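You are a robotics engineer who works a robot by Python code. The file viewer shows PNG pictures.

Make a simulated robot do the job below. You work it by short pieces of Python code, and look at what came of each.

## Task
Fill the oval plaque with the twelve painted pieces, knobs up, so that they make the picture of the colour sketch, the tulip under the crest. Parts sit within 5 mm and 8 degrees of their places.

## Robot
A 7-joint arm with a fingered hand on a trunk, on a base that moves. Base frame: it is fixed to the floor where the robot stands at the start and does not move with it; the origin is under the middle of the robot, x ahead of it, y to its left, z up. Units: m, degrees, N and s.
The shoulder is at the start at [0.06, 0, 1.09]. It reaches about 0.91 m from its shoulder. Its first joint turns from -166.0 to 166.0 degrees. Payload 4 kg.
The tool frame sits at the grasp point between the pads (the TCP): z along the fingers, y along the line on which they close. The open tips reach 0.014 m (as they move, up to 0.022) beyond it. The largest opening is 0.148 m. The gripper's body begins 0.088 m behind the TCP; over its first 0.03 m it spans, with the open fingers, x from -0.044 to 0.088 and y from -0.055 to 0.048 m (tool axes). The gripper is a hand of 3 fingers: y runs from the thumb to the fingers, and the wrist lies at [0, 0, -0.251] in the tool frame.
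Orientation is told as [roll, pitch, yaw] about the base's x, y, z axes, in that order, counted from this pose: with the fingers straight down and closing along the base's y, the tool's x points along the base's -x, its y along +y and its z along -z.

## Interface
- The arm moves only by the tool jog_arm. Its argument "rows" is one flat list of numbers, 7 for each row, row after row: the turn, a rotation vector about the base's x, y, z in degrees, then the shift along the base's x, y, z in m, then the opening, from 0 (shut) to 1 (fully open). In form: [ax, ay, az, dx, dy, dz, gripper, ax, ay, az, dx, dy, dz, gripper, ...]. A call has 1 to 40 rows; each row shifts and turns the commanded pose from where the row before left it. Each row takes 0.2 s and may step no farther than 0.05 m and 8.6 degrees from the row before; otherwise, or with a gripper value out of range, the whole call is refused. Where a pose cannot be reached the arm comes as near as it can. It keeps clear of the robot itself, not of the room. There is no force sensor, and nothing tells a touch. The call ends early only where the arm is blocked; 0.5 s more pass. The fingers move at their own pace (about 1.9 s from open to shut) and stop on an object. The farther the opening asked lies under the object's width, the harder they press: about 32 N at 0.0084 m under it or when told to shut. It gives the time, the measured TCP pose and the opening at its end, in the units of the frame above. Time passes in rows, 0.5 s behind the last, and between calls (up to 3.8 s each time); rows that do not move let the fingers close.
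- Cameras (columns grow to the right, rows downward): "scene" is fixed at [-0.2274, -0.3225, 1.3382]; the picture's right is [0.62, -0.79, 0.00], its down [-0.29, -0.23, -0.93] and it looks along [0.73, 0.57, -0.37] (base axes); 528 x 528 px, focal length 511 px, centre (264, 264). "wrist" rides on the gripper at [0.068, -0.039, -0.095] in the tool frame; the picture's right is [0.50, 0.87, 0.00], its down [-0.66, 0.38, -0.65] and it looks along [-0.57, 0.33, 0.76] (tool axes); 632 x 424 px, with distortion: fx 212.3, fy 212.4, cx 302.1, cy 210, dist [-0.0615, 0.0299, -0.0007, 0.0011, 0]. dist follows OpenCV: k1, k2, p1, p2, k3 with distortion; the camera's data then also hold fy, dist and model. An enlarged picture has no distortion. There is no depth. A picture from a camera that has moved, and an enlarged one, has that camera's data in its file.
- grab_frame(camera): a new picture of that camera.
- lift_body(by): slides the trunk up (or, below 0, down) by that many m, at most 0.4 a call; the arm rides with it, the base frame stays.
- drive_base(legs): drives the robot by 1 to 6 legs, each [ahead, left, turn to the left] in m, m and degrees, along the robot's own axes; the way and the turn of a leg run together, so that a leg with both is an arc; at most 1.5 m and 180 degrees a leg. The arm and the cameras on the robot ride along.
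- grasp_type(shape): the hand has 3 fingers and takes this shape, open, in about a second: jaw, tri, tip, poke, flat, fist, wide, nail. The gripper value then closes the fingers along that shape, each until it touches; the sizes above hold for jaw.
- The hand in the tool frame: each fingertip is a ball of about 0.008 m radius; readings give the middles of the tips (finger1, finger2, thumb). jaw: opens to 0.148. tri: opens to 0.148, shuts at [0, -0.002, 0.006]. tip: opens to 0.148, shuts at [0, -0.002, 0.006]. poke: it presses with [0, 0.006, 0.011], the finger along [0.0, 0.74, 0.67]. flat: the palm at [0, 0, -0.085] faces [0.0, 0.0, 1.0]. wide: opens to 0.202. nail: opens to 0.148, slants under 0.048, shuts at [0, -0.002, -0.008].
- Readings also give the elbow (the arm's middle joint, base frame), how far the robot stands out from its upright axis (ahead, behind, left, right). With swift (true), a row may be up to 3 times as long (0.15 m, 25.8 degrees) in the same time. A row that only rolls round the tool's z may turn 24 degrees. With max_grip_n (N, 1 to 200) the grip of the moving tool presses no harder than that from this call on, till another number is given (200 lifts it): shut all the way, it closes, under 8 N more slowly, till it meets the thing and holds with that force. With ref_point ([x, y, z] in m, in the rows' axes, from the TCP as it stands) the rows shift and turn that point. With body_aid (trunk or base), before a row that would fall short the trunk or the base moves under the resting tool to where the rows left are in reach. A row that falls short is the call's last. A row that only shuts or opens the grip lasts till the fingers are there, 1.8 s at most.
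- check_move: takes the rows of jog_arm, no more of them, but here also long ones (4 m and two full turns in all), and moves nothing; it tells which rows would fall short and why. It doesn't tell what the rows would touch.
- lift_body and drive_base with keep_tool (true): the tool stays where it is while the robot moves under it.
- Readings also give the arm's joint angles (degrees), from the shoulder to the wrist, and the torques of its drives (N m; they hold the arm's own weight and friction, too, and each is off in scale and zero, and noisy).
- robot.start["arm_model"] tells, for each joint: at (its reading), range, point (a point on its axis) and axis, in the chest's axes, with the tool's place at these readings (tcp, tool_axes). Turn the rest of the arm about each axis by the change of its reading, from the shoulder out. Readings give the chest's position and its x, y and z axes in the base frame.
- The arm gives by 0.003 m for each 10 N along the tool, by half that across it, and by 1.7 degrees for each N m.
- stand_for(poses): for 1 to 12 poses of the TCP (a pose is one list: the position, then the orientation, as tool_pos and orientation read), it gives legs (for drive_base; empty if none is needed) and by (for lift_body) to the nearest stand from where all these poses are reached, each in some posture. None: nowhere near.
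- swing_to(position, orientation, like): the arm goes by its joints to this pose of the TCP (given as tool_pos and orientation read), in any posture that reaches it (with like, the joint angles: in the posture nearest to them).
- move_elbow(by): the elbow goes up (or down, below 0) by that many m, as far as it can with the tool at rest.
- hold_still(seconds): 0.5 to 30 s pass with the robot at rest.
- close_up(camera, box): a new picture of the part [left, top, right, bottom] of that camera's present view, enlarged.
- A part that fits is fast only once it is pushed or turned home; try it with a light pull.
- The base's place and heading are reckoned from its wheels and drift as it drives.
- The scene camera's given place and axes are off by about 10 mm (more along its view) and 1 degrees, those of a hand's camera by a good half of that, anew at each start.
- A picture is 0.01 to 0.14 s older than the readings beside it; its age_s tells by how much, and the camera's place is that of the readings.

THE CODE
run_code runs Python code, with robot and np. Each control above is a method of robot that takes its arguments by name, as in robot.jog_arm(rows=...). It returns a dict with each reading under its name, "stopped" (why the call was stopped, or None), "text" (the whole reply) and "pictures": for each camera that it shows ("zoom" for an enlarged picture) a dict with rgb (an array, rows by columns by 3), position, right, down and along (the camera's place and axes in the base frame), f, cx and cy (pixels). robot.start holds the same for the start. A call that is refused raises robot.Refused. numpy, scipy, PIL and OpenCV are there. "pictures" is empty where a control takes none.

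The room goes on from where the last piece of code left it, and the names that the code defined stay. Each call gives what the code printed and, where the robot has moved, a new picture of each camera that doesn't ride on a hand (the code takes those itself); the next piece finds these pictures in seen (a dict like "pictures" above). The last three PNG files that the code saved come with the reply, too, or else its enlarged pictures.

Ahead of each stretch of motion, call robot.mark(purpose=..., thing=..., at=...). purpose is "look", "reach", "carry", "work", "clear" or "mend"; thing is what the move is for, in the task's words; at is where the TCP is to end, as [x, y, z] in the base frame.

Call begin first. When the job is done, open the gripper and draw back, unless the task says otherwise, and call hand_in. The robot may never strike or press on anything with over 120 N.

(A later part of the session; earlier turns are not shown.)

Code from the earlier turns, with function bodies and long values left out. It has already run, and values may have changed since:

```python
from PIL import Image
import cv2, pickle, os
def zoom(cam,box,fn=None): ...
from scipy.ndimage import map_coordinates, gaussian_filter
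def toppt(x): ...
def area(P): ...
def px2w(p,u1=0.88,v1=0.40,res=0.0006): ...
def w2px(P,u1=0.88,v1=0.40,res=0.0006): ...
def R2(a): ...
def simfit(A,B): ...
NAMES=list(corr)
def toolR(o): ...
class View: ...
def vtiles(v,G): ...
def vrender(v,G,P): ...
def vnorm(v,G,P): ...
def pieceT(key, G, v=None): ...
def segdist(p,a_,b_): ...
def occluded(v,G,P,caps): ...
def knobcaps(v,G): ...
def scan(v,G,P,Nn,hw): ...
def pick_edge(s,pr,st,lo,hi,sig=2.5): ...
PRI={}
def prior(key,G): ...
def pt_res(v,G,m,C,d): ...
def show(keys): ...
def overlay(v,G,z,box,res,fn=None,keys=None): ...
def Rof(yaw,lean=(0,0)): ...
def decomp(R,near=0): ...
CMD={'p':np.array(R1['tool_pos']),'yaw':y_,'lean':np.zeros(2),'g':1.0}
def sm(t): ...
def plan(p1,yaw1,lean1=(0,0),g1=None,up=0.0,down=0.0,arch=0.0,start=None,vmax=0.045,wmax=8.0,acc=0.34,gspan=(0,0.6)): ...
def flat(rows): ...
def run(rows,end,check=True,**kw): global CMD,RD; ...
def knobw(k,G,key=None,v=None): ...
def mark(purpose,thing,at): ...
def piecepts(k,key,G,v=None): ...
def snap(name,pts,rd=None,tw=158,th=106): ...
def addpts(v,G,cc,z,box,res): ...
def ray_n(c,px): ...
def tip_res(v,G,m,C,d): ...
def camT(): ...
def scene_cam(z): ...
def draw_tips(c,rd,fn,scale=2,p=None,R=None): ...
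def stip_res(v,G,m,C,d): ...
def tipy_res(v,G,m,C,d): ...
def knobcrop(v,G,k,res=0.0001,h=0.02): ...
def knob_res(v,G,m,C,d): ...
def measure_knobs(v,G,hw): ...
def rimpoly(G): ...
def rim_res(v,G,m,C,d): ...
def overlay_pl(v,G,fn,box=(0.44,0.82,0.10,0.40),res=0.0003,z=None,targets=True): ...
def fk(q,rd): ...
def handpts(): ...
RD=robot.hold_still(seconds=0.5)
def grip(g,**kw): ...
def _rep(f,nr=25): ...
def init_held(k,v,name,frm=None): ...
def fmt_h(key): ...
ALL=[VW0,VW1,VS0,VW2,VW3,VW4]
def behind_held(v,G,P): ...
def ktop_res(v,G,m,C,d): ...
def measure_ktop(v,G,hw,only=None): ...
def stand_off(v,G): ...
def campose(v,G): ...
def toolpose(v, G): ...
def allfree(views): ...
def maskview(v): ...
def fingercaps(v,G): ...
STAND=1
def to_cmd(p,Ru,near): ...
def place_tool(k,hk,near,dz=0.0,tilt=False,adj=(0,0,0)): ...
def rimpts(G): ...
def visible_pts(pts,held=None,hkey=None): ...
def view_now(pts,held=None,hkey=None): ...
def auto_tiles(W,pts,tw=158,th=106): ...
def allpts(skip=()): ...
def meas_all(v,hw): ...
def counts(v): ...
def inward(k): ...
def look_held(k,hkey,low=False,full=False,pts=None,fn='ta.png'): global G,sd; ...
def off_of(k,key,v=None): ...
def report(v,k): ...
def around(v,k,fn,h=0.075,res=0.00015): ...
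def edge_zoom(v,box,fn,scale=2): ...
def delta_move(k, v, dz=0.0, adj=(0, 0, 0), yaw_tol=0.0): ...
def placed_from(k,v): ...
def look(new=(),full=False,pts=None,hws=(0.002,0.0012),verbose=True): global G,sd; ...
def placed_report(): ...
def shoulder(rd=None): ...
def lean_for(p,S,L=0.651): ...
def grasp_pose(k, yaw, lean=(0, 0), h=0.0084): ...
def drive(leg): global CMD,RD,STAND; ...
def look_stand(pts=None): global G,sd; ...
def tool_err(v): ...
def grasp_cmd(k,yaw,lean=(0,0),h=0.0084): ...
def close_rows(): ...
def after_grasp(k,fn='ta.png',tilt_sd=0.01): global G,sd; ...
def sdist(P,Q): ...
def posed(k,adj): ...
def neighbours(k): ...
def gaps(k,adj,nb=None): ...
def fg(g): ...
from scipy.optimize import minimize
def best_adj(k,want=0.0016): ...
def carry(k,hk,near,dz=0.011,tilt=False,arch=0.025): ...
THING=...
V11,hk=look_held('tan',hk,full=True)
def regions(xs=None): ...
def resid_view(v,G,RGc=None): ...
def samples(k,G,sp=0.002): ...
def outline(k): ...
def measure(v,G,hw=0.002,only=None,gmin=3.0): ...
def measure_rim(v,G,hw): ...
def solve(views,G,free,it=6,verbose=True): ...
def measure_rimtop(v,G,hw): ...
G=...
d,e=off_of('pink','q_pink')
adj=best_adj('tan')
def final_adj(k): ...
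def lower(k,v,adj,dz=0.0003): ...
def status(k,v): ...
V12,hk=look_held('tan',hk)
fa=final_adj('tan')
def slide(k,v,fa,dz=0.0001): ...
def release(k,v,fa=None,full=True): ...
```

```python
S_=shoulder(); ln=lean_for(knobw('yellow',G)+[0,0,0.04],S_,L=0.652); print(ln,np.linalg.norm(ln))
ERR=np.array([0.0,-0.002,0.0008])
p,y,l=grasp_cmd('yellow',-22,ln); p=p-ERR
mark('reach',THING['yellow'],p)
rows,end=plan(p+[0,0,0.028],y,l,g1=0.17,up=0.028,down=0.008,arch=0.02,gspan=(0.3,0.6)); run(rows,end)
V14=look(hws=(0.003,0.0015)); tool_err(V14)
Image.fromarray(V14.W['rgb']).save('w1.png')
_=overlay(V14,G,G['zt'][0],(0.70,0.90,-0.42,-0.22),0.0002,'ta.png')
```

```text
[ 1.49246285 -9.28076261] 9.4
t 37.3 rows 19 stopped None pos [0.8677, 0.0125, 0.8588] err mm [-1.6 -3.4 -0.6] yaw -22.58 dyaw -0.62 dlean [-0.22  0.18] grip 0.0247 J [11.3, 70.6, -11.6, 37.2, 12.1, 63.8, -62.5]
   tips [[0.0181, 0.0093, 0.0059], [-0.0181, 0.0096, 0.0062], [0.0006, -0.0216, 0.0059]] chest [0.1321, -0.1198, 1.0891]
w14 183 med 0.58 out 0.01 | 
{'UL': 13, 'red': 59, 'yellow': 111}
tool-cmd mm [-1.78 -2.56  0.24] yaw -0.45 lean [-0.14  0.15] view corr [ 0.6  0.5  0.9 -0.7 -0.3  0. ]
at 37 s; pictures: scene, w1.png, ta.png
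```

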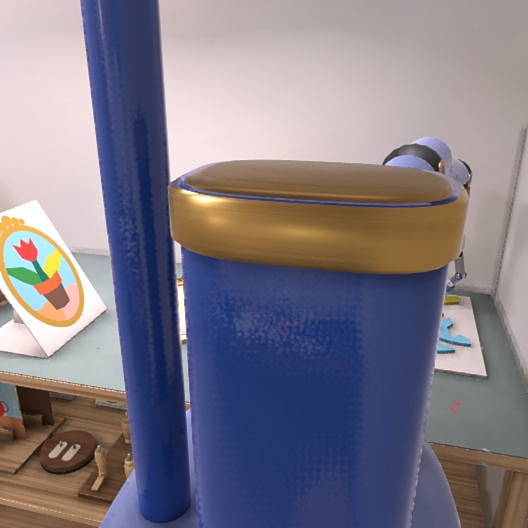

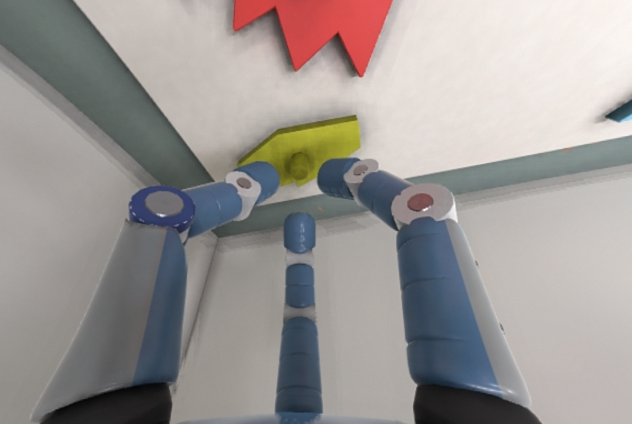

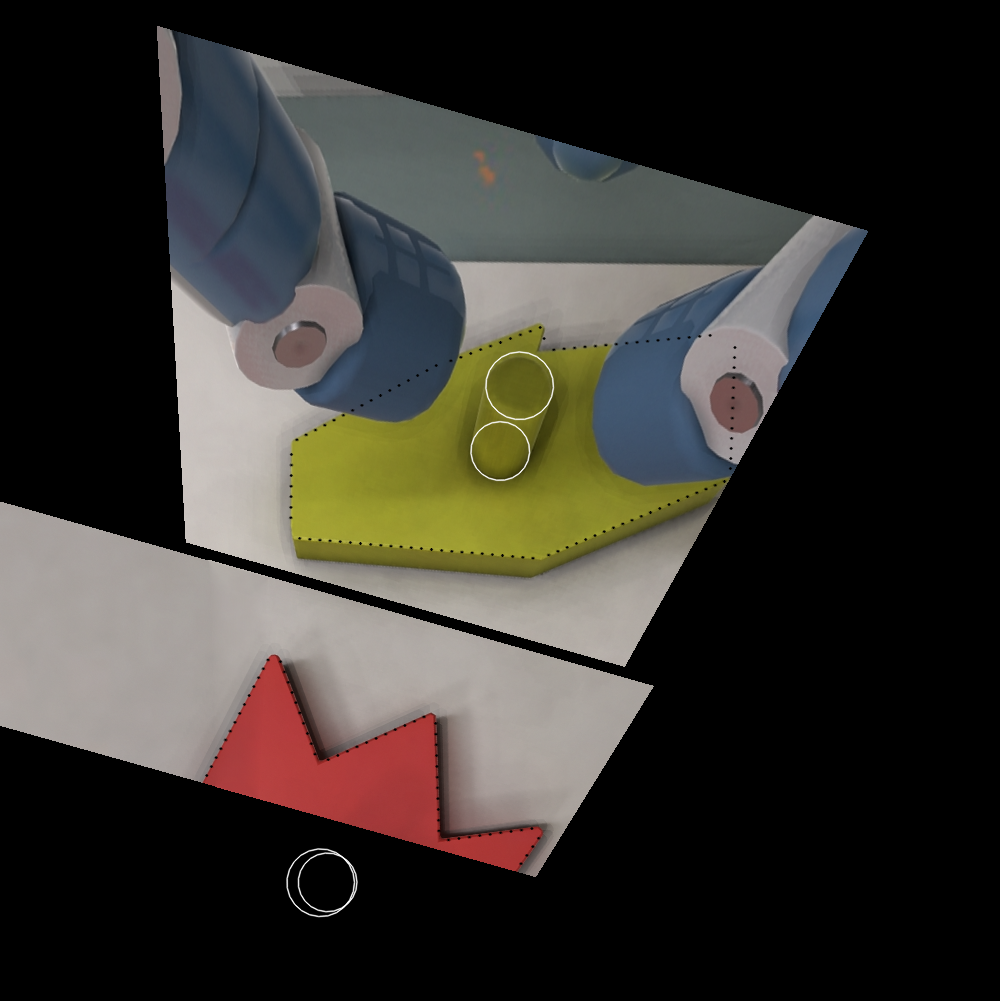

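```python
G,sd=solve(ALL,G,allfree(ALL),it=3,verbose=False); tool_err(V14)
p,y,l=grasp_cmd('yellow',-22,ln,h=0.0086); p=p-V14.err[0]-[0,0,0.0004]; print((p-CMD['p'])*1000)
r1,e1=plan(p+[0,0,0.018],CMD['yaw'],CMD['lean'],vmax=0.015); r2,e2=plan(p,CMD['yaw'],CMD['lean'],start=e1,vmax=0.012)
rows,end=plan(p,CMD['yaw'],CMD['lean'],down=0.016,vmax=0.02)
run(np.vstack([rows,close_rows(),[[0,0,0,0,0,0,0]]]),dict(end,g=0.0))
V15,hk=after_grasp('yellow',tilt_sd=0.03)
Z3=zoom('wrist',[220,110,378,216]); Image.fromarray(cv2.resize(Z3['rgb'],None,fx=2,fy=2,interpolation=cv2.INTER_CUBIC)).save('tb.png')
ZS3=zoom('scene',[420,240,508,328]); Image.fromarray(cv2.resize(ZS3['rgb'],None,fx=2,fy=2,interpolation=cv2.INTER_CUBIC)).save('tc.png')
```

```text
tool-cmd mm [-1.68 -2.26  0.11] yaw -0.46 lean [-0.12  0.18] view corr [ 0.3  0.4  0.4 -0.5 -0.3  0.2]
[  1.66031726   0.51180759 -27.46988698]
t 39.2 rows 7 stopped None pos [0.8687, 0.0126, 0.8342] err mm [-2.3 -3.8  2.3] yaw -22.46 dyaw -0.51 dlean [-0.19 -0.04] grip 0.0061 J [11.4, 73.4, -11.3, 36.0, 12.0, 62.0, -62.3]
   tips [[0.011, 0.0064, 0.0076], [-0.0112, 0.0059, 0.0067], [0.0002, -0.0128, 0.0062]] chest [0.1318, -0.12, 1.0891]
w15 144 med 0.17 out 0.01 | 
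before closing h_yellow_tmp knob xyz mm [ -0.44  -1.26 -16.39] yaw 123.97 tilt [ 9.31 -0.51]
{'red': 60, 'yellow': 84}
h_yellow_w15 knob xyz mm [ -0.13  -0.97 -16.56] yaw 124.03 tilt [ 9.33 -0.24] sd [0.0002 0.0002 0.0095 0.0002 0.0105 0.0162]
tool-cmd mm [-1.58 -1.88  1.51] yaw -0.58 lean [-0.14  0.06] view corr [ 0.1  0.  -0.1 -0.1  0.4 -0.3]
at 39 s; pictures: scene, ta.png, tb.png, tc.png
```

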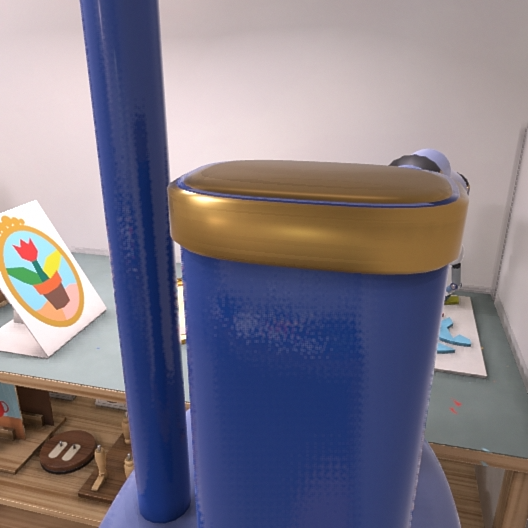

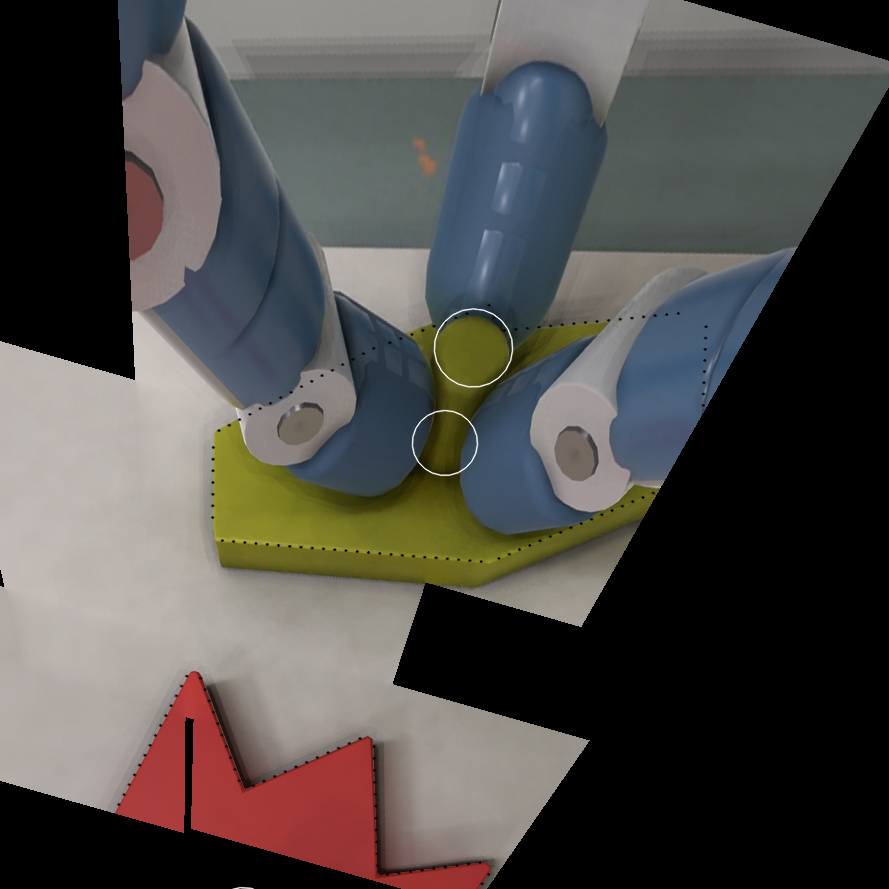

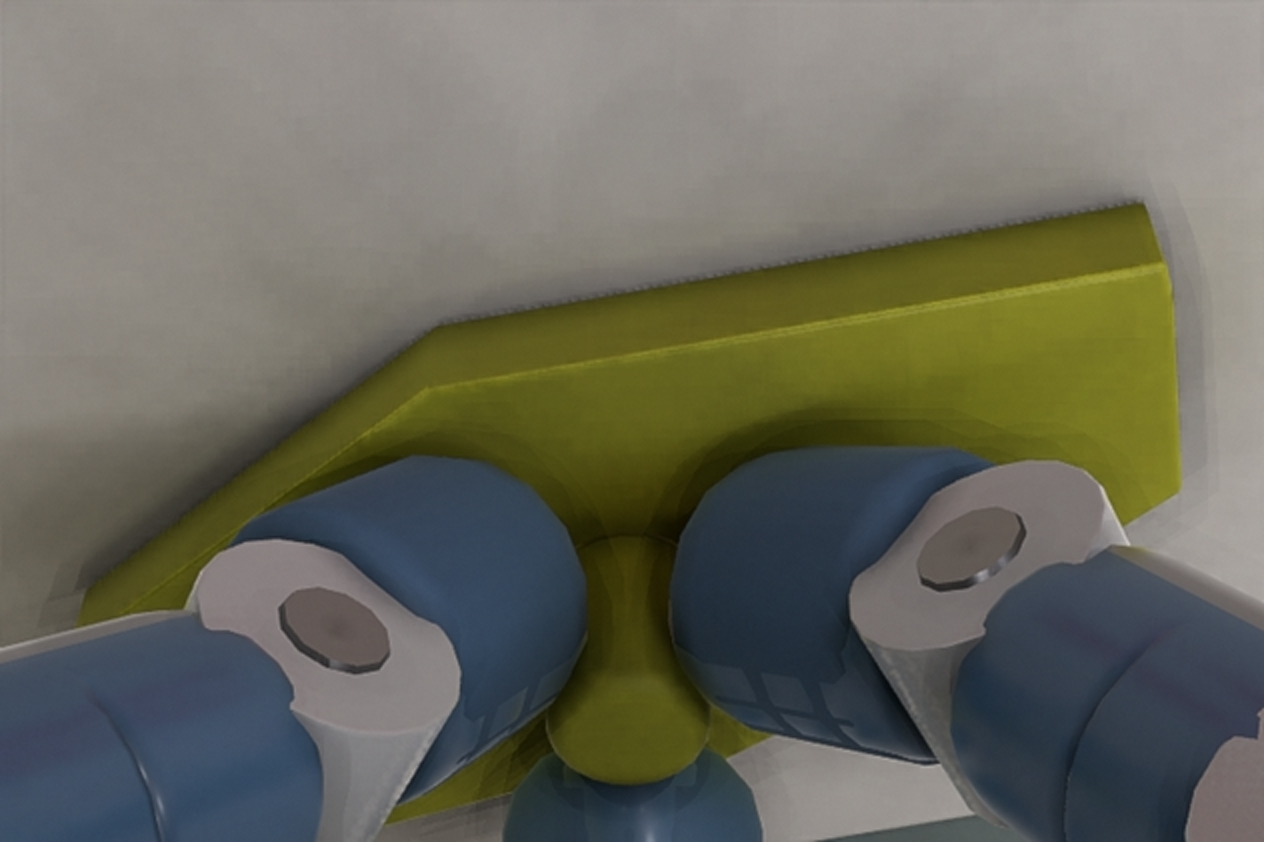

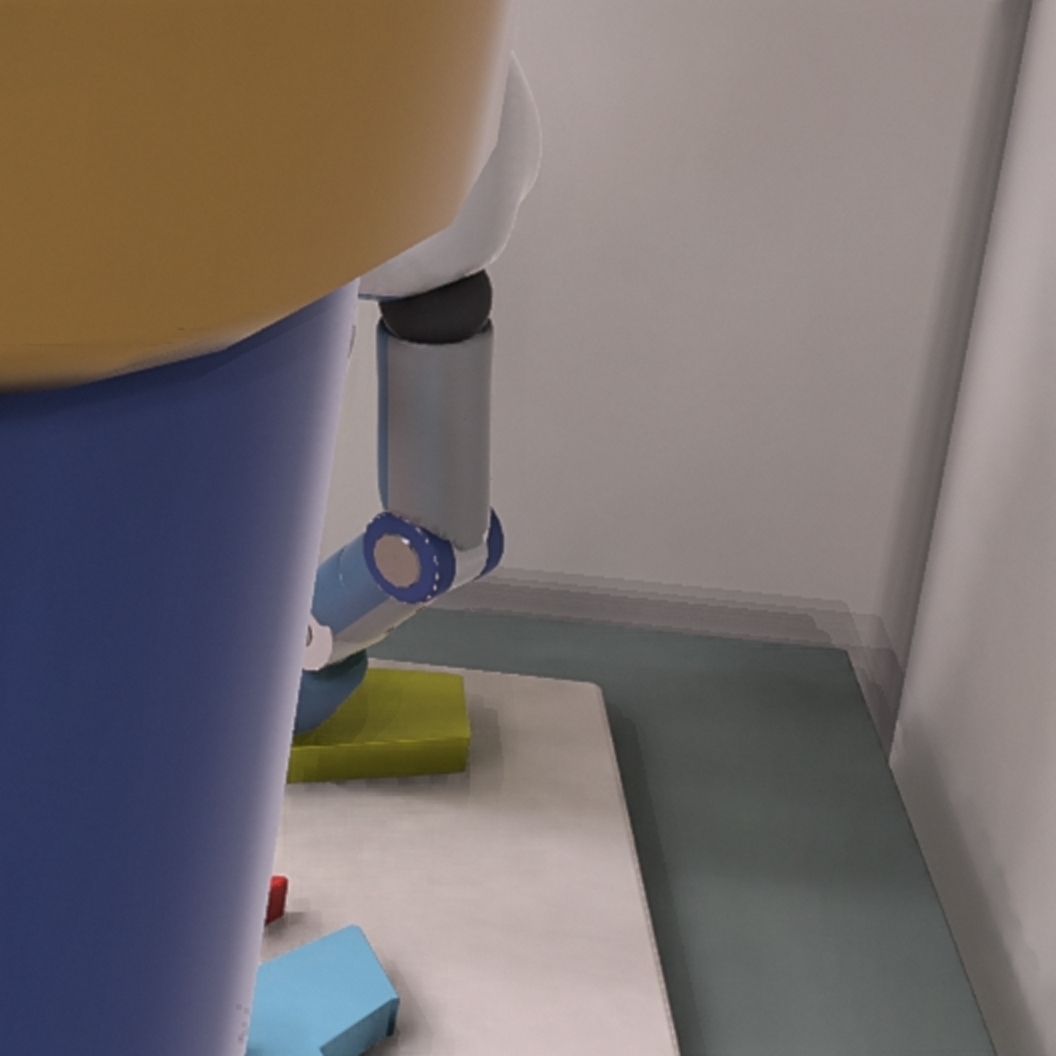

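```python
p,y,l=place_tool('yellow',hk,-178,tilt=True); print(p,y,l)
mark('carry',THING['yellow'],p)
rows,end=plan(CMD['p']+[0,0,0.028],CMD['yaw'],CMD['lean'],vmax=0.015); run(rows,end)
def look_free(k,hkey,tilt_sd=0.05):
    global G,sd
    v=view_now(allpts((k,)),k,hkey); key=v.state[k]; ALL.append(v); PRI[key]=(G[key].copy(),np.array([0.001,0.001,0.1,0.0005,tilt_sd,tilt_sd]))
    for hw in (0.003,0.0015,0.001,0.0007): meas_all(v,hw); G,sd=solve([v],G,['v_'+v.name,key],verbose=hw<0.001)
    print(counts(v)); print(fmt_h(key),'sd',sd[key].round(4)); tool_err(v); return v,key
V16,hk=look_free('yellow',hk)
_=edge_zoom(V16,[220,110,378,216],'tb.png')
```

```text
[0.53200798 0.41974527 0.83147236] -178.89361965424425 [-5.17197417  7.76796124]
t 40.7 rows 5 stopped None pos [0.8707, 0.013, 0.8612] err mm [-0.3 -3.4  1.3] yaw -22.37 dyaw -0.42 dlean [-0.1   0.15] grip 0.0065 J [11.4, 71.1, -11.3, 35.9, 11.7, 64.3, -62.3]
   tips [[0.0088, 0.0059, 0.0059], [-0.0102, 0.0059, 0.0055], [-0.0005, -0.0111, 0.0063]] chest [0.1321, -0.12, 1.0891]
w16 151 med 0.32 out 0.01 | 
{'UL': 6, 'red': 54, 'yellow': 91}
h_yellow_w16 knob xyz mm [  0.97  -0.08 -15.93] yaw 123.34 tilt [ 5.85 -0.25] sd [0.0002 0.0002 0.01   0.0003 0.0117 0.0165]
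tool-cmd mm [-0.98 -2.42  0.8 ] yaw -0.52 lean [-0.12 -0.08] view corr [-0.4 -0.8 -1.1  1.  -0.5 -0.4]
at 41 s; pictures: scene, tb.png
```

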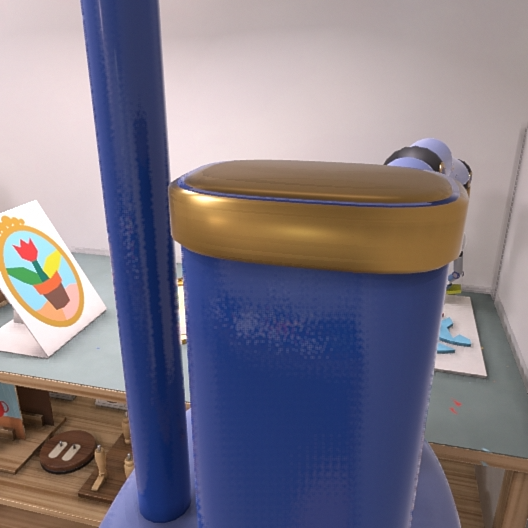

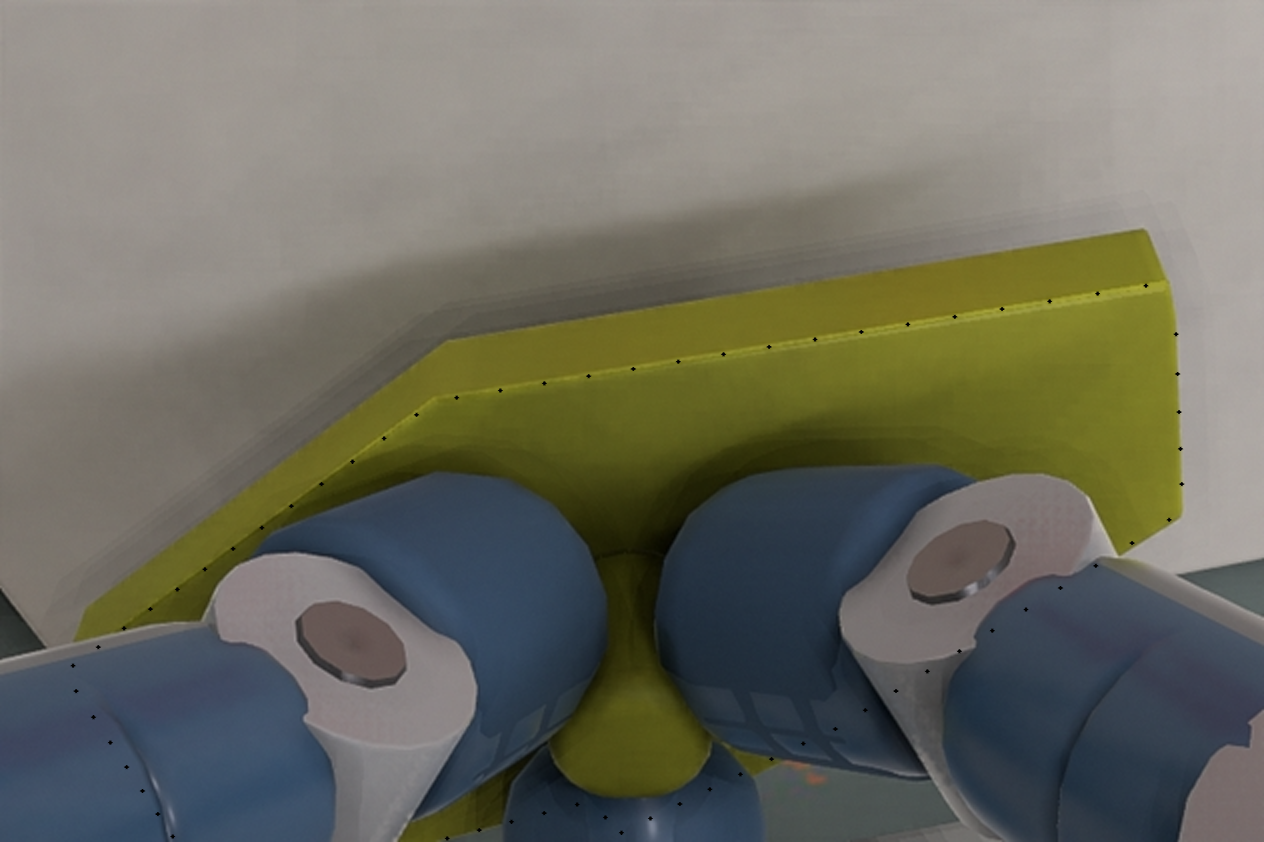

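```python
ax=np.array(RD['chest axes']); leg=[0.0,0.125,0.0]; dB=leg[0]*ax[0]+leg[1]*ax[1]
p,y,l=place_tool('yellow',hk,-178,dz=0.036,tilt=True,adj=(*(inward('yellow')*0.001),0)); p=p-np.array([-0.0005,-0.003,0.001]); print(p,y,l)
rows,end=plan(p-dB,y,l,up=0.002,arch=0.02); run(rows,end)
drive(leg)
def look_stand_held(k,hkey):
    global G,sd
    v=view_now(allpts((k,)),k,hkey); key=v.state[k]; ALL.append(v); bk='b%d'%STAND; PRI[key]=(G[key].copy(),np.array([0.001,0.001,0.1,0.0005,0.05,0.05]))
    for hw in (0.005,0.003,0.0015,0.001,0.0007): meas_all(v,hw); G,sd=solve([v],G,['v_'+v.name,bk,key],verbose=hw<0.001,it=8)
    print(counts(v),bk,G[bk].round(4)); print(fmt_h(key),'sd',sd[key].round(4)); report(v,k); return v,key
V17,hk=look_stand_held('yellow',hk)
Image.fromarray(V17.W['rgb']).save('w1.png'); _=overlay_pl(V17,G,'ta.png',targets=False)
```

```text
[0.53208643 0.42383202 0.86580108] -178.2016460523363 [-3.16398043  4.93089939]
t 46.0 rows 24 stopped None pos [0.5812, 0.3067, 0.8654] err mm [-1.5 -2.8 -0.4] yaw -178.48 dyaw -0.28 dlean [ 0.24 -0.  ] grip 0.0065 J [-41.9, 60.5, -40.1, 68.1, 37.8, 69.9, 112.9]
   tips [[0.0087, 0.0049, 0.0066], [-0.0098, 0.0045, 0.0061], [-0.0005, -0.0111, 0.0063]] chest [0.1323, -0.1198, 1.0891]
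None t: 47.6
tool_pos: [0.5311, 0.4207, 0.8658]
orientation: [2.8, -5.0, -178.6]
grip_width: 0.0065
shape: jaw
fingertips: [[0.0087, 0.0049, 0.0066], [-0.0098, 0.0045, 0.0061], [-0.0005, -0.0111, 0.0063]]
joint angles: [-41.8, 60.5, -40.1, 68.1, 37.8, 69.9, 112.8]
joint torques: [0.17, -20.64, -3.24, -5.23, 0.03, 0.03, 0.06]
elbow: [0.284, 0.2886, 1.2311]
trunk travel left (down, up): [-0.524, 0.066]
robot x, y, heading: [0.0842, -0.0041, 24.0]
stands out: [0.702, 0.336, 0.339, 0.323]
chest position: [0.0812, -0.005, 1.0901]
chest axes: [[0.9146, 0.4044, -0.0001], [-0.4044, 0.9146, -0.0004], [0.0, 0.0004, 1.0]]
{'p': array([0.53170906, 0.42419022, 0.86580108]), 'yaw': np.float64(-178.21968278391543), 'lean': array([-3.16242802,  4.93189517]), 'g': 0.0}
w17 656 med 0.24 out 0.0 | 
{'LL': 193, 'green': 71, 'yellow': 89, 'brown': 43, 'tan': 38, 'pink': 93, 'rim': 129} b3 [ 0.0017 -0.0007  0.0014]
h_yellow_w17 knob xyz mm [  0.96  -0.12 -15.78] yaw 124.15 tilt [ 5.09 -0.05] sd [0.0002 0.0002 0.0097 0.0003 0.012  0.0161]
tool-cmd mm [ 0.76 -1.43  0.44] yaw -0.32 lean [0.23 0.01] view corr [-0.6 -0.9 -0.2  0.1  0.5 -0.5]
piece off its place (puzzle axes) mm [-0.77  2.4  35.58] deg [-0.64  0.45  0.57]
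at 48 s; pictures: scene, w1.png, ta.png
```

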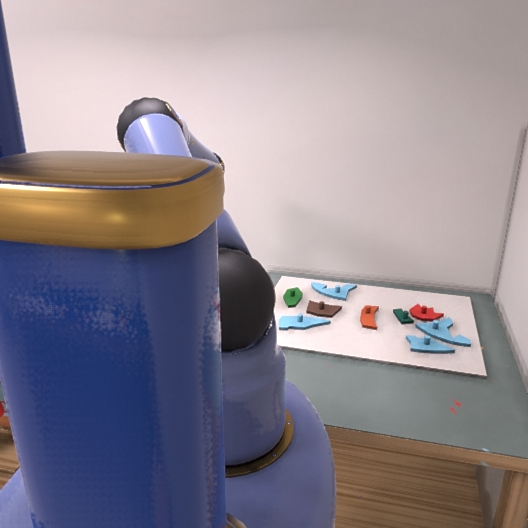

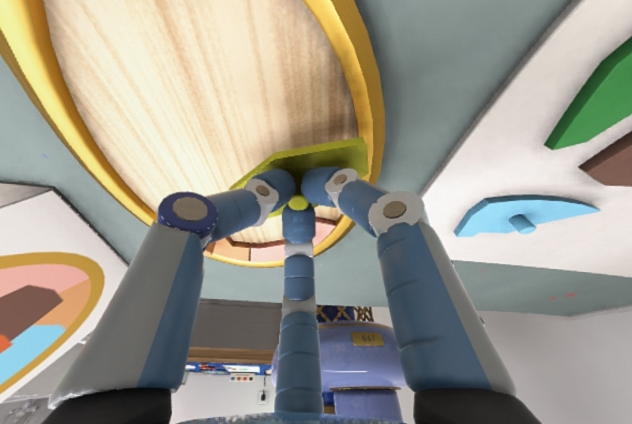

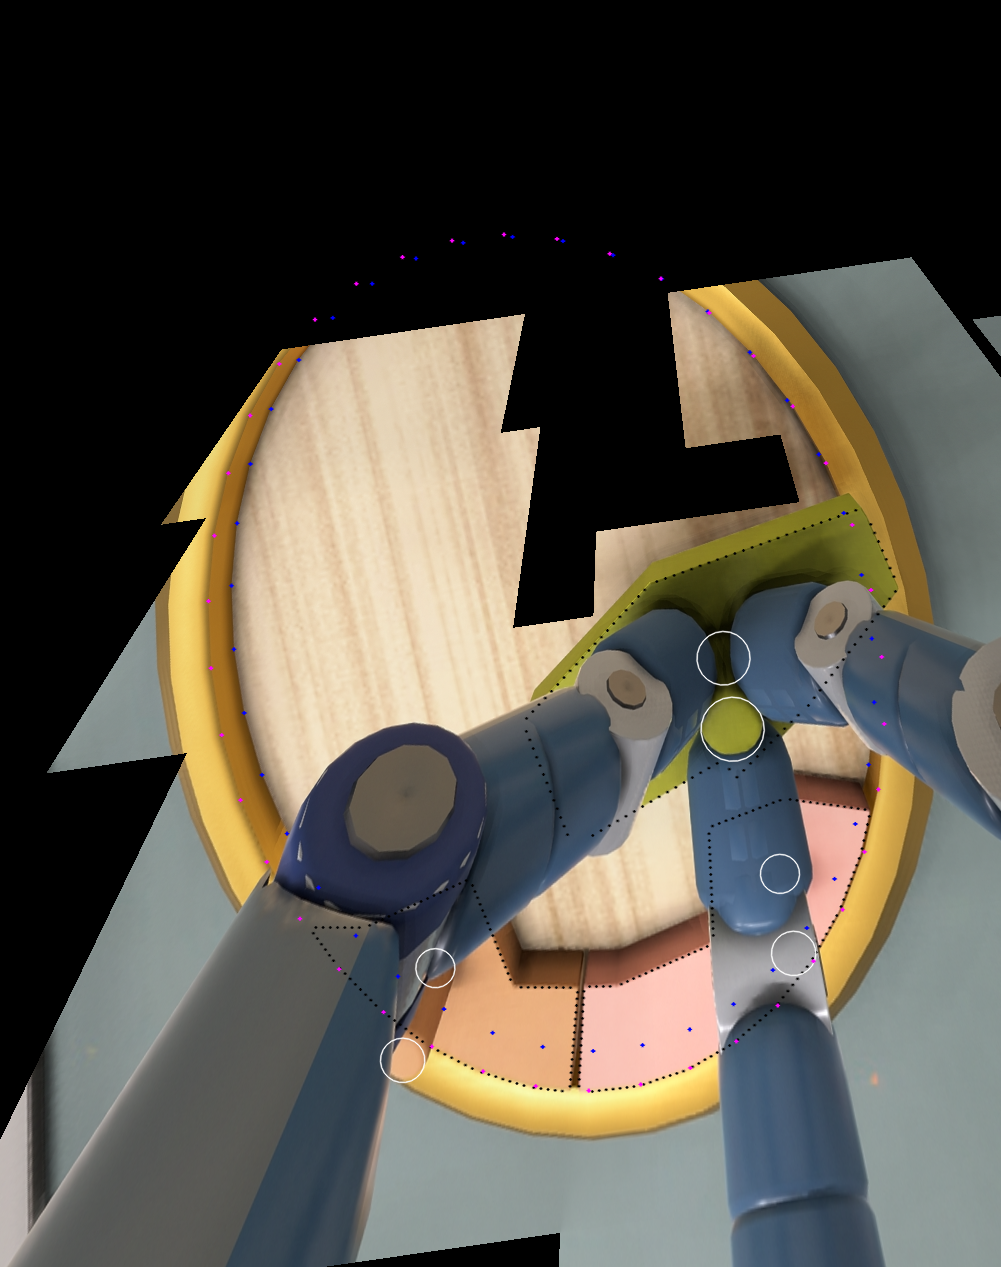

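```python
G,sd=solve(ALL,G,allfree(ALL),it=4,verbose=False); report(V17,'yellow'); placed_report(); show(['pl','zf','s','c'])
adj=np.r_[inward('yellow')*0.0005,0]; print(fg(gaps('yellow',adj)))
def lower(k,v,adj,dz=0.0016,level=False):
    p,y=delta_move(k,v,dz=dz,adj=adj); d,e=off_of(k,v.state[k],v); ln=CMD['lean'].copy()
    if level: ln=ln-np.degrees(R2(G['pl'][2])@e[:2])
    print('delta mm',((p-CMD['p'])*1000).round(2),'deg',round(y-CMD['yaw'],2),'lean',ln.round(2))
    if d[2]>0.02: rows,e2=plan(p,y,ln,down=0.010,vmax=0.012)
    else:
        r1,e1=plan(p+[0,0,min(0.0100,d[2])-dz],y,ln,vmax=0.008); r2,e2=plan(p,y,ln,start=e1,vmax=0.005); rows=np.vstack([r1,r2])
    run(rows,e2)
lower('yellow',V17,adj,dz=0.0012)
V18,hk=look_held('yellow',hk); status('yellow',V18); fa=final_adj('yellow')
```

```text
tool-cmd mm [ 0.74 -1.42  0.34] yaw -0.32 lean [0.23 0.03] view corr [-0.5 -0.8 -0.1  0.1  0.4 -0.4]
piece off its place (puzzle axes) mm [-0.81  2.31 35.56] deg [-0.59  0.4   0.6 ]
   tan off mm [-0.77  1.02] deg -1.73 sd [0.0004 0.0006 0.0059]
   pink off mm [-0.49  0.03] deg 0.16 sd [0.0004 0.0004 0.0034]
pl [ 0.48321  0.45613 -0.95845] +- [0.00041 0.00034 0.0024 ]
zf [0.80725] +- [0.0003]
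s [0.10032] +- [0.00013]
c [0.00084] +- [5.e-05]
{'rim': 1.33}
delta mm [ -1.75  -1.6  -34.36] deg -0.6 lean [-3.16  4.93]
t 49.2 rows 6 stopped None pos [0.5293, 0.4191, 0.8325] err mm [-0.7 -3.5  1.1] yaw -178.87 dyaw -0.06 dlean [0.27 0.21] grip 0.0065 J [-41.3, 63.2, -38.6, 69.1, 39.0, 66.4, 112.5]
   tips [[0.0087, 0.0049, 0.0066], [-0.0098, 0.0045, 0.0061], [-0.0005, -0.0111, 0.0063]] chest [0.0818, -0.0053, 1.0886]
w18 528 med 0.21 out 0.0 | 
{'LL': 173, 'green': 18, 'yellow': 90, 'tan': 40, 'pink': 98, 'rim': 109}
h_yellow_w18 knob xyz mm [  0.65  -0.17 -15.39] yaw 124.15 tilt [ 4.77 -0.32] sd [0.0002 0.0002 0.0082 0.0003 0.0107 0.0131]
tool-cmd mm [ 1.31 -2.39  0.22] yaw -0.24 lean [0.26 0.13] view corr [ 0.6 -0.9 -1.3 -0.9  0.1  1. ]
piece off its place (puzzle axes) mm [0.65 0.22 1.49] deg [-1.04  0.22  0.08]
gaps now {'rim': 0.17} torques [0.28, -20.47, -3.16, -5.24, 0.08, -0.02, 0.02]
final adj mm [0.11 0.41] deg -0.02 {'rim': 0.62} future {'rim': 0.62, 'UR': 1.05, 'LR': 1.32, 'stem': 1.45, 'orange': 1.41}
at 49 s; pictures: scene, ta.png
```

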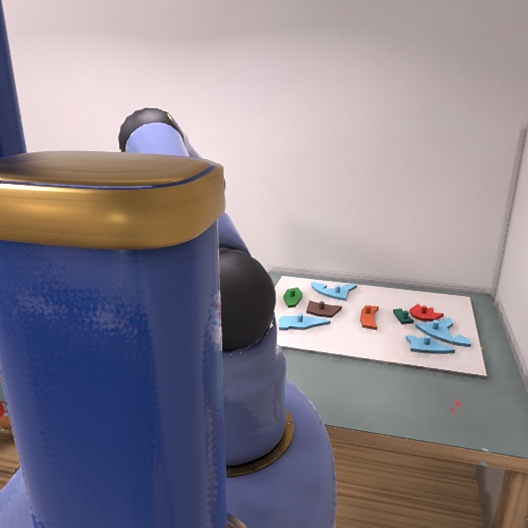

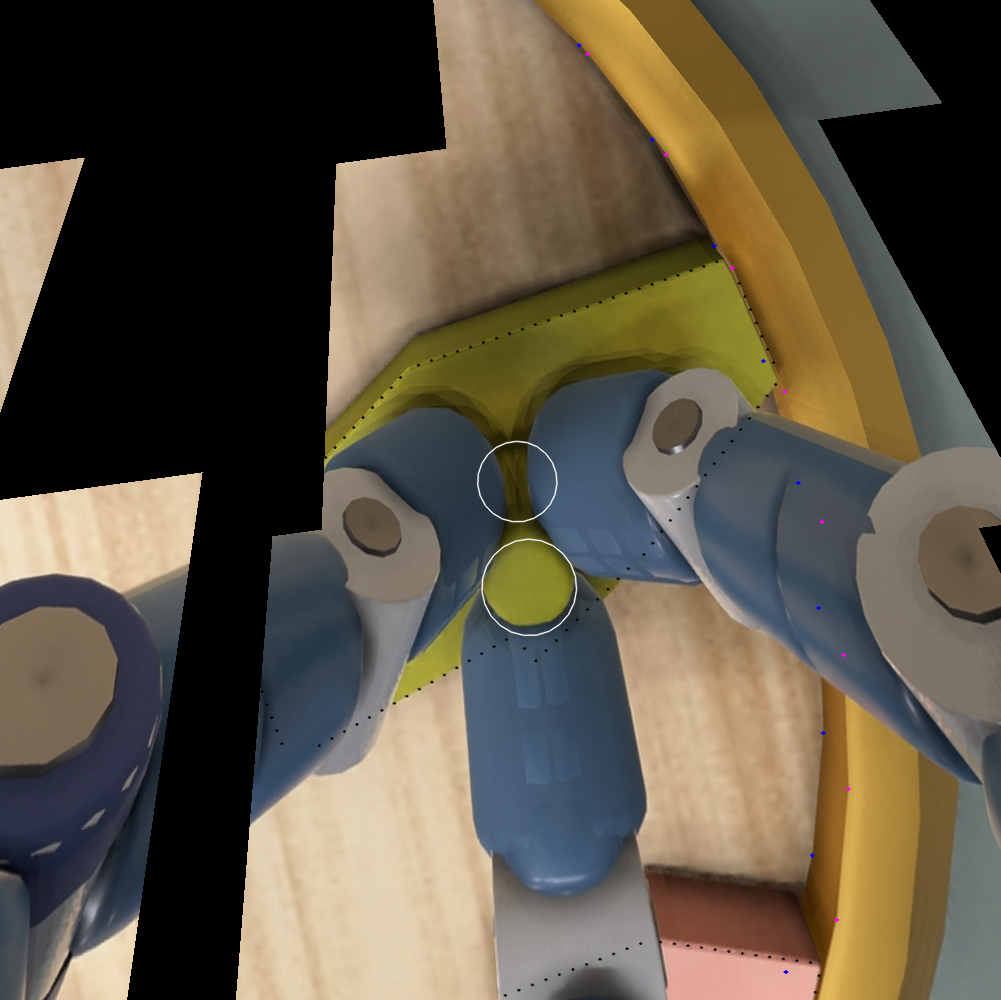

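```python
fa=np.array([0.0003,0.0003,0.0]); slide('yellow',V18,fa,dz=0.0005)
V19=release('yellow',V18,fa)
```

```text
delta mm [-0.14  0.33 -0.99] deg -0.08
t 49.8 rows 2 stopped None pos [0.5281, 0.4199, 0.833] err mm [-1.7 -3.   2.6] yaw -178.87 dyaw 0.03 dlean [0.27 0.21] grip 0.0065 J [-41.4, 63.3, -38.6, 68.9, 39.0, 66.4, 112.6]
   tips [[0.0087, 0.0049, 0.0066], [-0.0098, 0.0045, 0.0061], [-0.0005, -0.0111, 0.0063]] chest [0.0818, -0.0053, 1.0886]
t 51.2 rows 1 stopped None pos [0.5281, 0.4198, 0.833] err mm [-1.7 -3.1  2.6] yaw -178.87 dyaw 0.03 dlean [0.27 0.21] grip 0.0295 J [-41.4, 63.3, -38.6, 68.9, 39.0, 66.4, 112.6]
   tips [[0.0187, 0.0114, 0.0054], [-0.0198, 0.0109, 0.0067], [0.0, -0.0227, 0.0061]] chest [0.0818, -0.0053, 1.0886]
w14 183 med 0.26 out 0.0 | w15 144 med 0.11 out 0.01 | w16 151 med 0.28 out 0.01 | w17 656 med 0.18 out 0.0 | w18 528 med 0.19 out 0.0 | w19 528 med 0.21 out 0.0 | 
{'LL': 146, 'green': 17, 'yellow': 93, 'tan': 66, 'pink': 101, 'rim': 105}
tool-cmd mm [ 2.19 -1.85  0.89] yaw -0.15 lean [0.27 0.14] view corr [ 0.  -0.6 -1.4 -0.6 -0.2  1.3]
   yellow off mm [-0.42  0.32] deg 0.22 sd [0.0005 0.0005 0.0069]
   tan off mm [-0.71  0.97] deg -1.66 sd [0.0004 0.0006 0.0057]
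   pink off mm [-0.44  0.03] deg 0.18 sd [0.0004 0.0004 0.0034]
gaps {'rim': 1.19}
at 51 s; pictures: scene, ta.png
```

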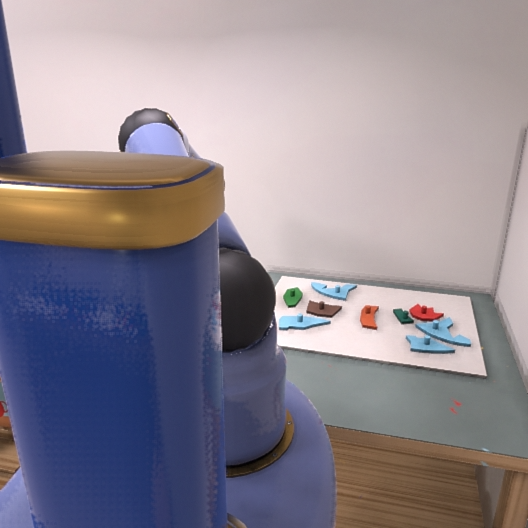

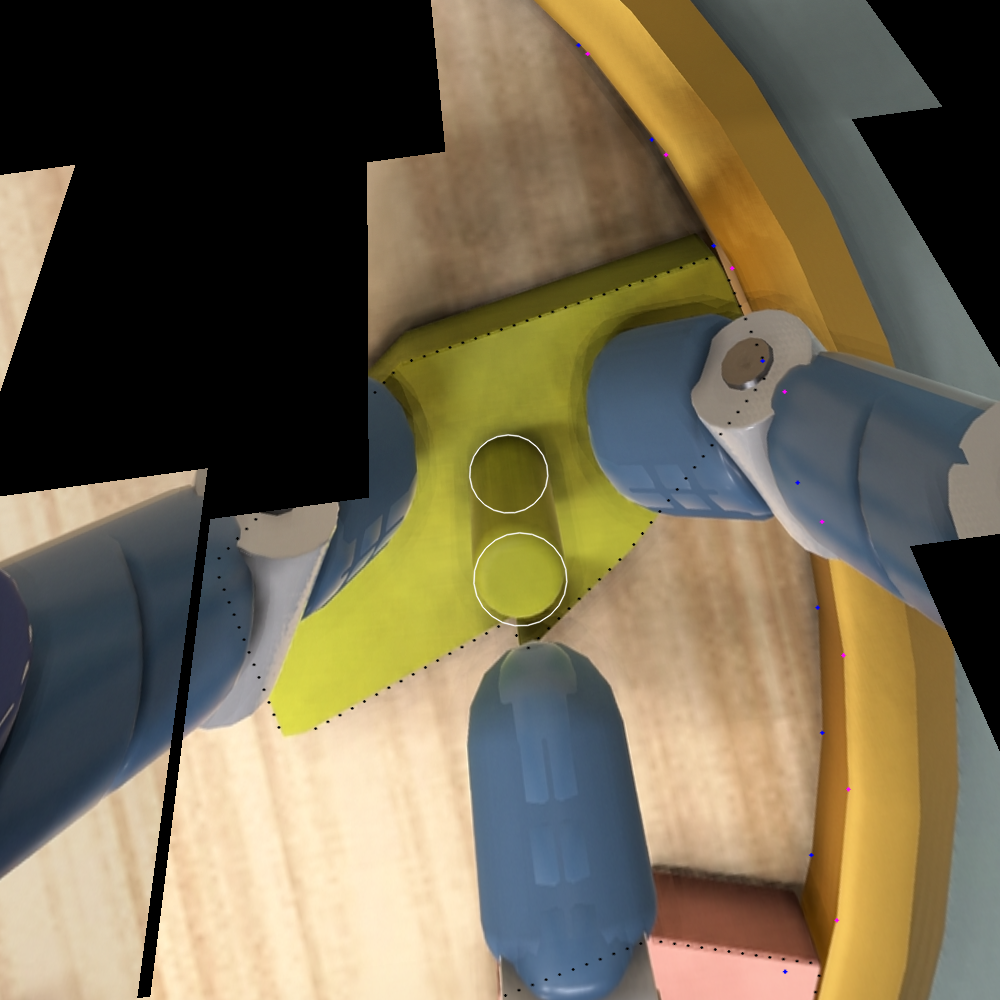

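```python
ERRP=np.array([0.0008,-0.0016,0.0005])   # tool minus command, over the sheet
def pick(k,yaw,lean=(0,0),arch=0.02,g=0.2):
    p,y,l=grasp_cmd(k,yaw,lean,h=0.0088); p=p-ERRP
    mark('reach',THING[k],p)
    rows,end=plan(p,y,l,g1=g,up=0.026,down=0.026,arch=arch,gspan=(0.3,0.6))
    t=robot.check_move(rows=flat(rows))['text']
    if not t.startswith('every row'): print(t); raise RuntimeError
    run(np.vstack([rows,[[0,0,0,0,0,0,g],[0,0,0,0,0,0,0]]]),dict(end,g=0.0),check=False)
    return after_grasp(k)
V20,hk=pick('LR',-128)
```

```text
t 56.4 rows 18 stopped None pos [0.6526, -0.042, 0.8319] err mm [-0.6 -3.   0.7] yaw -128.5 dyaw -0.42 dlean [0.2  0.09] grip 0.0075 J [11.5, 50.8, -28.3, 89.6, 30.1, 47.6, 10.6]
   tips [[0.0085, 0.0063, 0.0057], [-0.0104, 0.0055, 0.0054], [0.0005, -0.0106, 0.0058]] chest [0.0815, -0.0057, 1.0898]
w20 341 med 0.37 out 0.01 | 
before closing h_LR_tmp knob xyz mm [  1.     0.4  -14.67] yaw -11.08 tilt [0.29 0.03]
{'UR': 157, 'LR': 87, 'red': 70, 'stem': 27}
h_LR_w20 knob xyz mm [  1.72   0.23 -14.48] yaw -10.90 tilt [ 0.16 -0.24] sd [0.0002 0.0001 0.0033 0.0002 0.0068 0.0076]
tool-cmd mm [ 0.54 -1.4   0.57] yaw -0.42 lean [0.2 0.2] view corr [-0.8  0.7 -0.9  0.6 -0.5 -1.1]
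at 56 s; pictures: scene, ta.png
```

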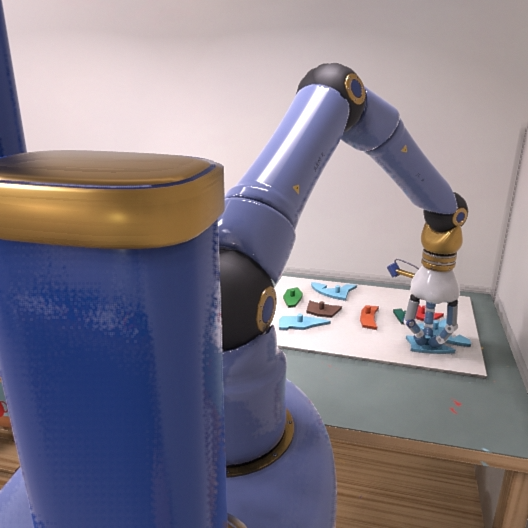

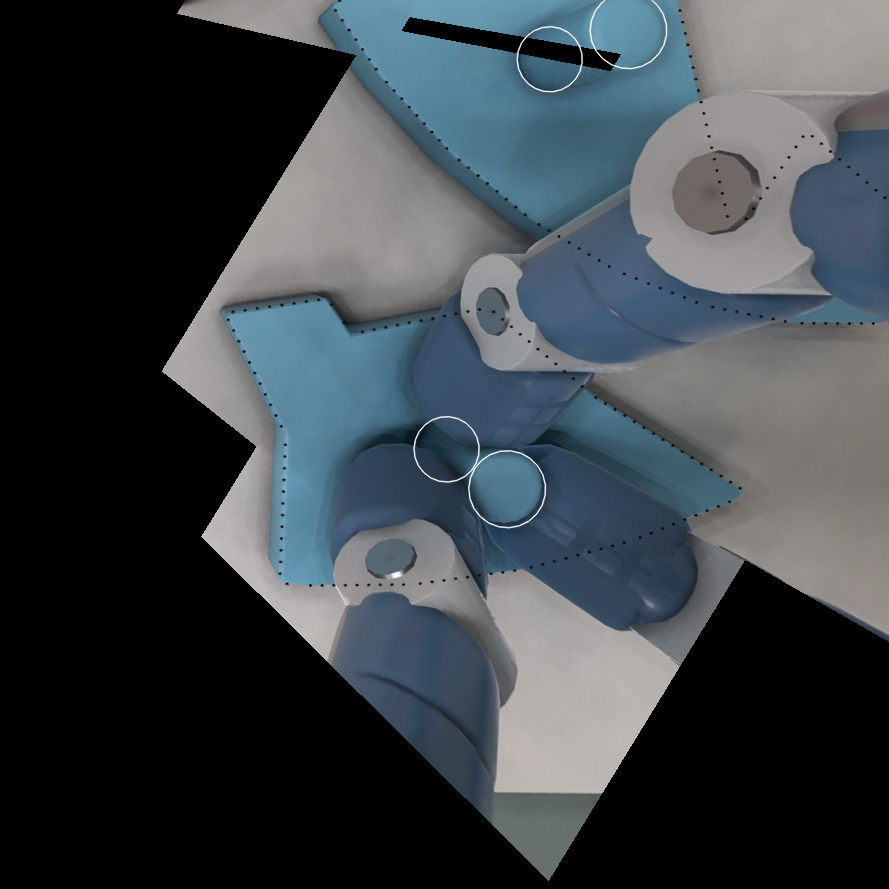

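```python
ERRQ=np.array([0.0012,-0.0019,0.0005])   # tool minus command, over the plaque
def carry(k,hk,near,dz=0.0115,tilt=False,arch=0.022,want=0.002):
    adj=best_adj(k,want); print('adj mm',(adj[:2]*1000).round(2),'deg',np.degrees(adj[2]).round(2),'gaps',fg(gaps(k,adj)),'nominal',fg(gaps(k,(0,0,0))))
    p,y,l=place_tool(k,hk,near,dz=dz,tilt=tilt,adj=adj); p=p-ERRQ; print('target',p.round(4),round(y,2),l.round(2))
    mark('carry',THING[k],p-[0,0,dz])
    rows,end=plan(p,y+0.2,l,up=0.028,down=0.018,arch=arch); run(rows,end); return adj
adj=carry('LR',hk,-43)
V21,hk=look_held('LR',hk,full=True); status('LR',V21); placed_report()
adj=best_adj('LR',0.002); print(adj*1000,fg(gaps('LR',adj))); fa=final_adj('LR')
Image.fromarray(V21.W['rgb']).save('w1.png')
```

```text
adj mm [-0.72 -0.11] deg -0.1 gaps {'rim': 1.5, 'yellow': 1.51, 'pink': 1.54} nominal {'rim': 0.84, 'yellow': 1.79, 'pink': 1.64}
target [0.5006 0.3839 0.8405] -44.2 [0. 0.]
t 60.2 rows 16 stopped None pos [0.4995, 0.3812, 0.8395] err mm [-1.1 -2.7 -1. ] yaw -44.1 dyaw -0.1 dlean [-0.15  0.28] grip 0.0082 J [-27.3, 45.4, -8.8, 91.4, 9.1, 44.2, -7.5]
   tips [[0.0085, 0.0063, 0.0057], [-0.0094, 0.0046, 0.0047], [0.0005, -0.0106, 0.0058]] chest [0.0811, -0.0055, 1.0884]
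w16 151 med 0.3 out 0.01 | w17 656 med 0.19 out 0.0 | w18 528 med 0.2 out 0.0 | w19 528 med 0.23 out 0.0 | w20 341 med 0.27 out 0.01 | w21 651 med 0.15 out 0.0 | 
{'UL': 128, 'UR': 77, 'LR': 89, 'green': 76, 'yellow': 64, 'brown': 46, 'pink': 68, 'rim': 103}
h_LR_w21 knob xyz mm [  1.68   0.39 -14.18] yaw -11.03 tilt [ 1.17 -1.29] sd [0.0003 0.0002 0.0051 0.0004 0.0093 0.0119]
tool-cmd mm [-1.57 -1.55  1.01] yaw -0.21 lean [-0.16  0.26] view corr [ 0.4 -0.2 -1.4  0.1 -0.2  0.2]
piece off its place (puzzle axes) mm [-2.71 -1.89 12.43] deg [ 0.87 -1.27 -0.2 ]
gaps now {'rim': 2.59, 'yellow': 1.82, 'pink': -0.84} torques [-0.09, -18.39, -1.01, -5.42, 0.1, -0.07, 0.08]
   yellow off mm [-0.45  0.48] deg 0.12 sd [0.0005 0.0005 0.0063]
   tan off mm [-0.73  0.99] deg -1.68 sd [0.0004 0.0006 0.0057]
   pink off mm [-0.46  0.03] deg 0.16 sd [0.0004 0.0004 0.0033]
[-0.83027823 -0.04457892 -3.01349579] {'rim': 1.54, 'yellow': 1.55, 'pink': 1.56}
final adj mm [ 0.06 -0.34] deg 0.22 {'rim': 0.55, 'yellow': 1.99, 'pink': 1.18} future {'rim': 0.55, 'orange': 1.74, 'brown': 1.85}
at 60 s; pictures: scene, ta.png, w1.png
```

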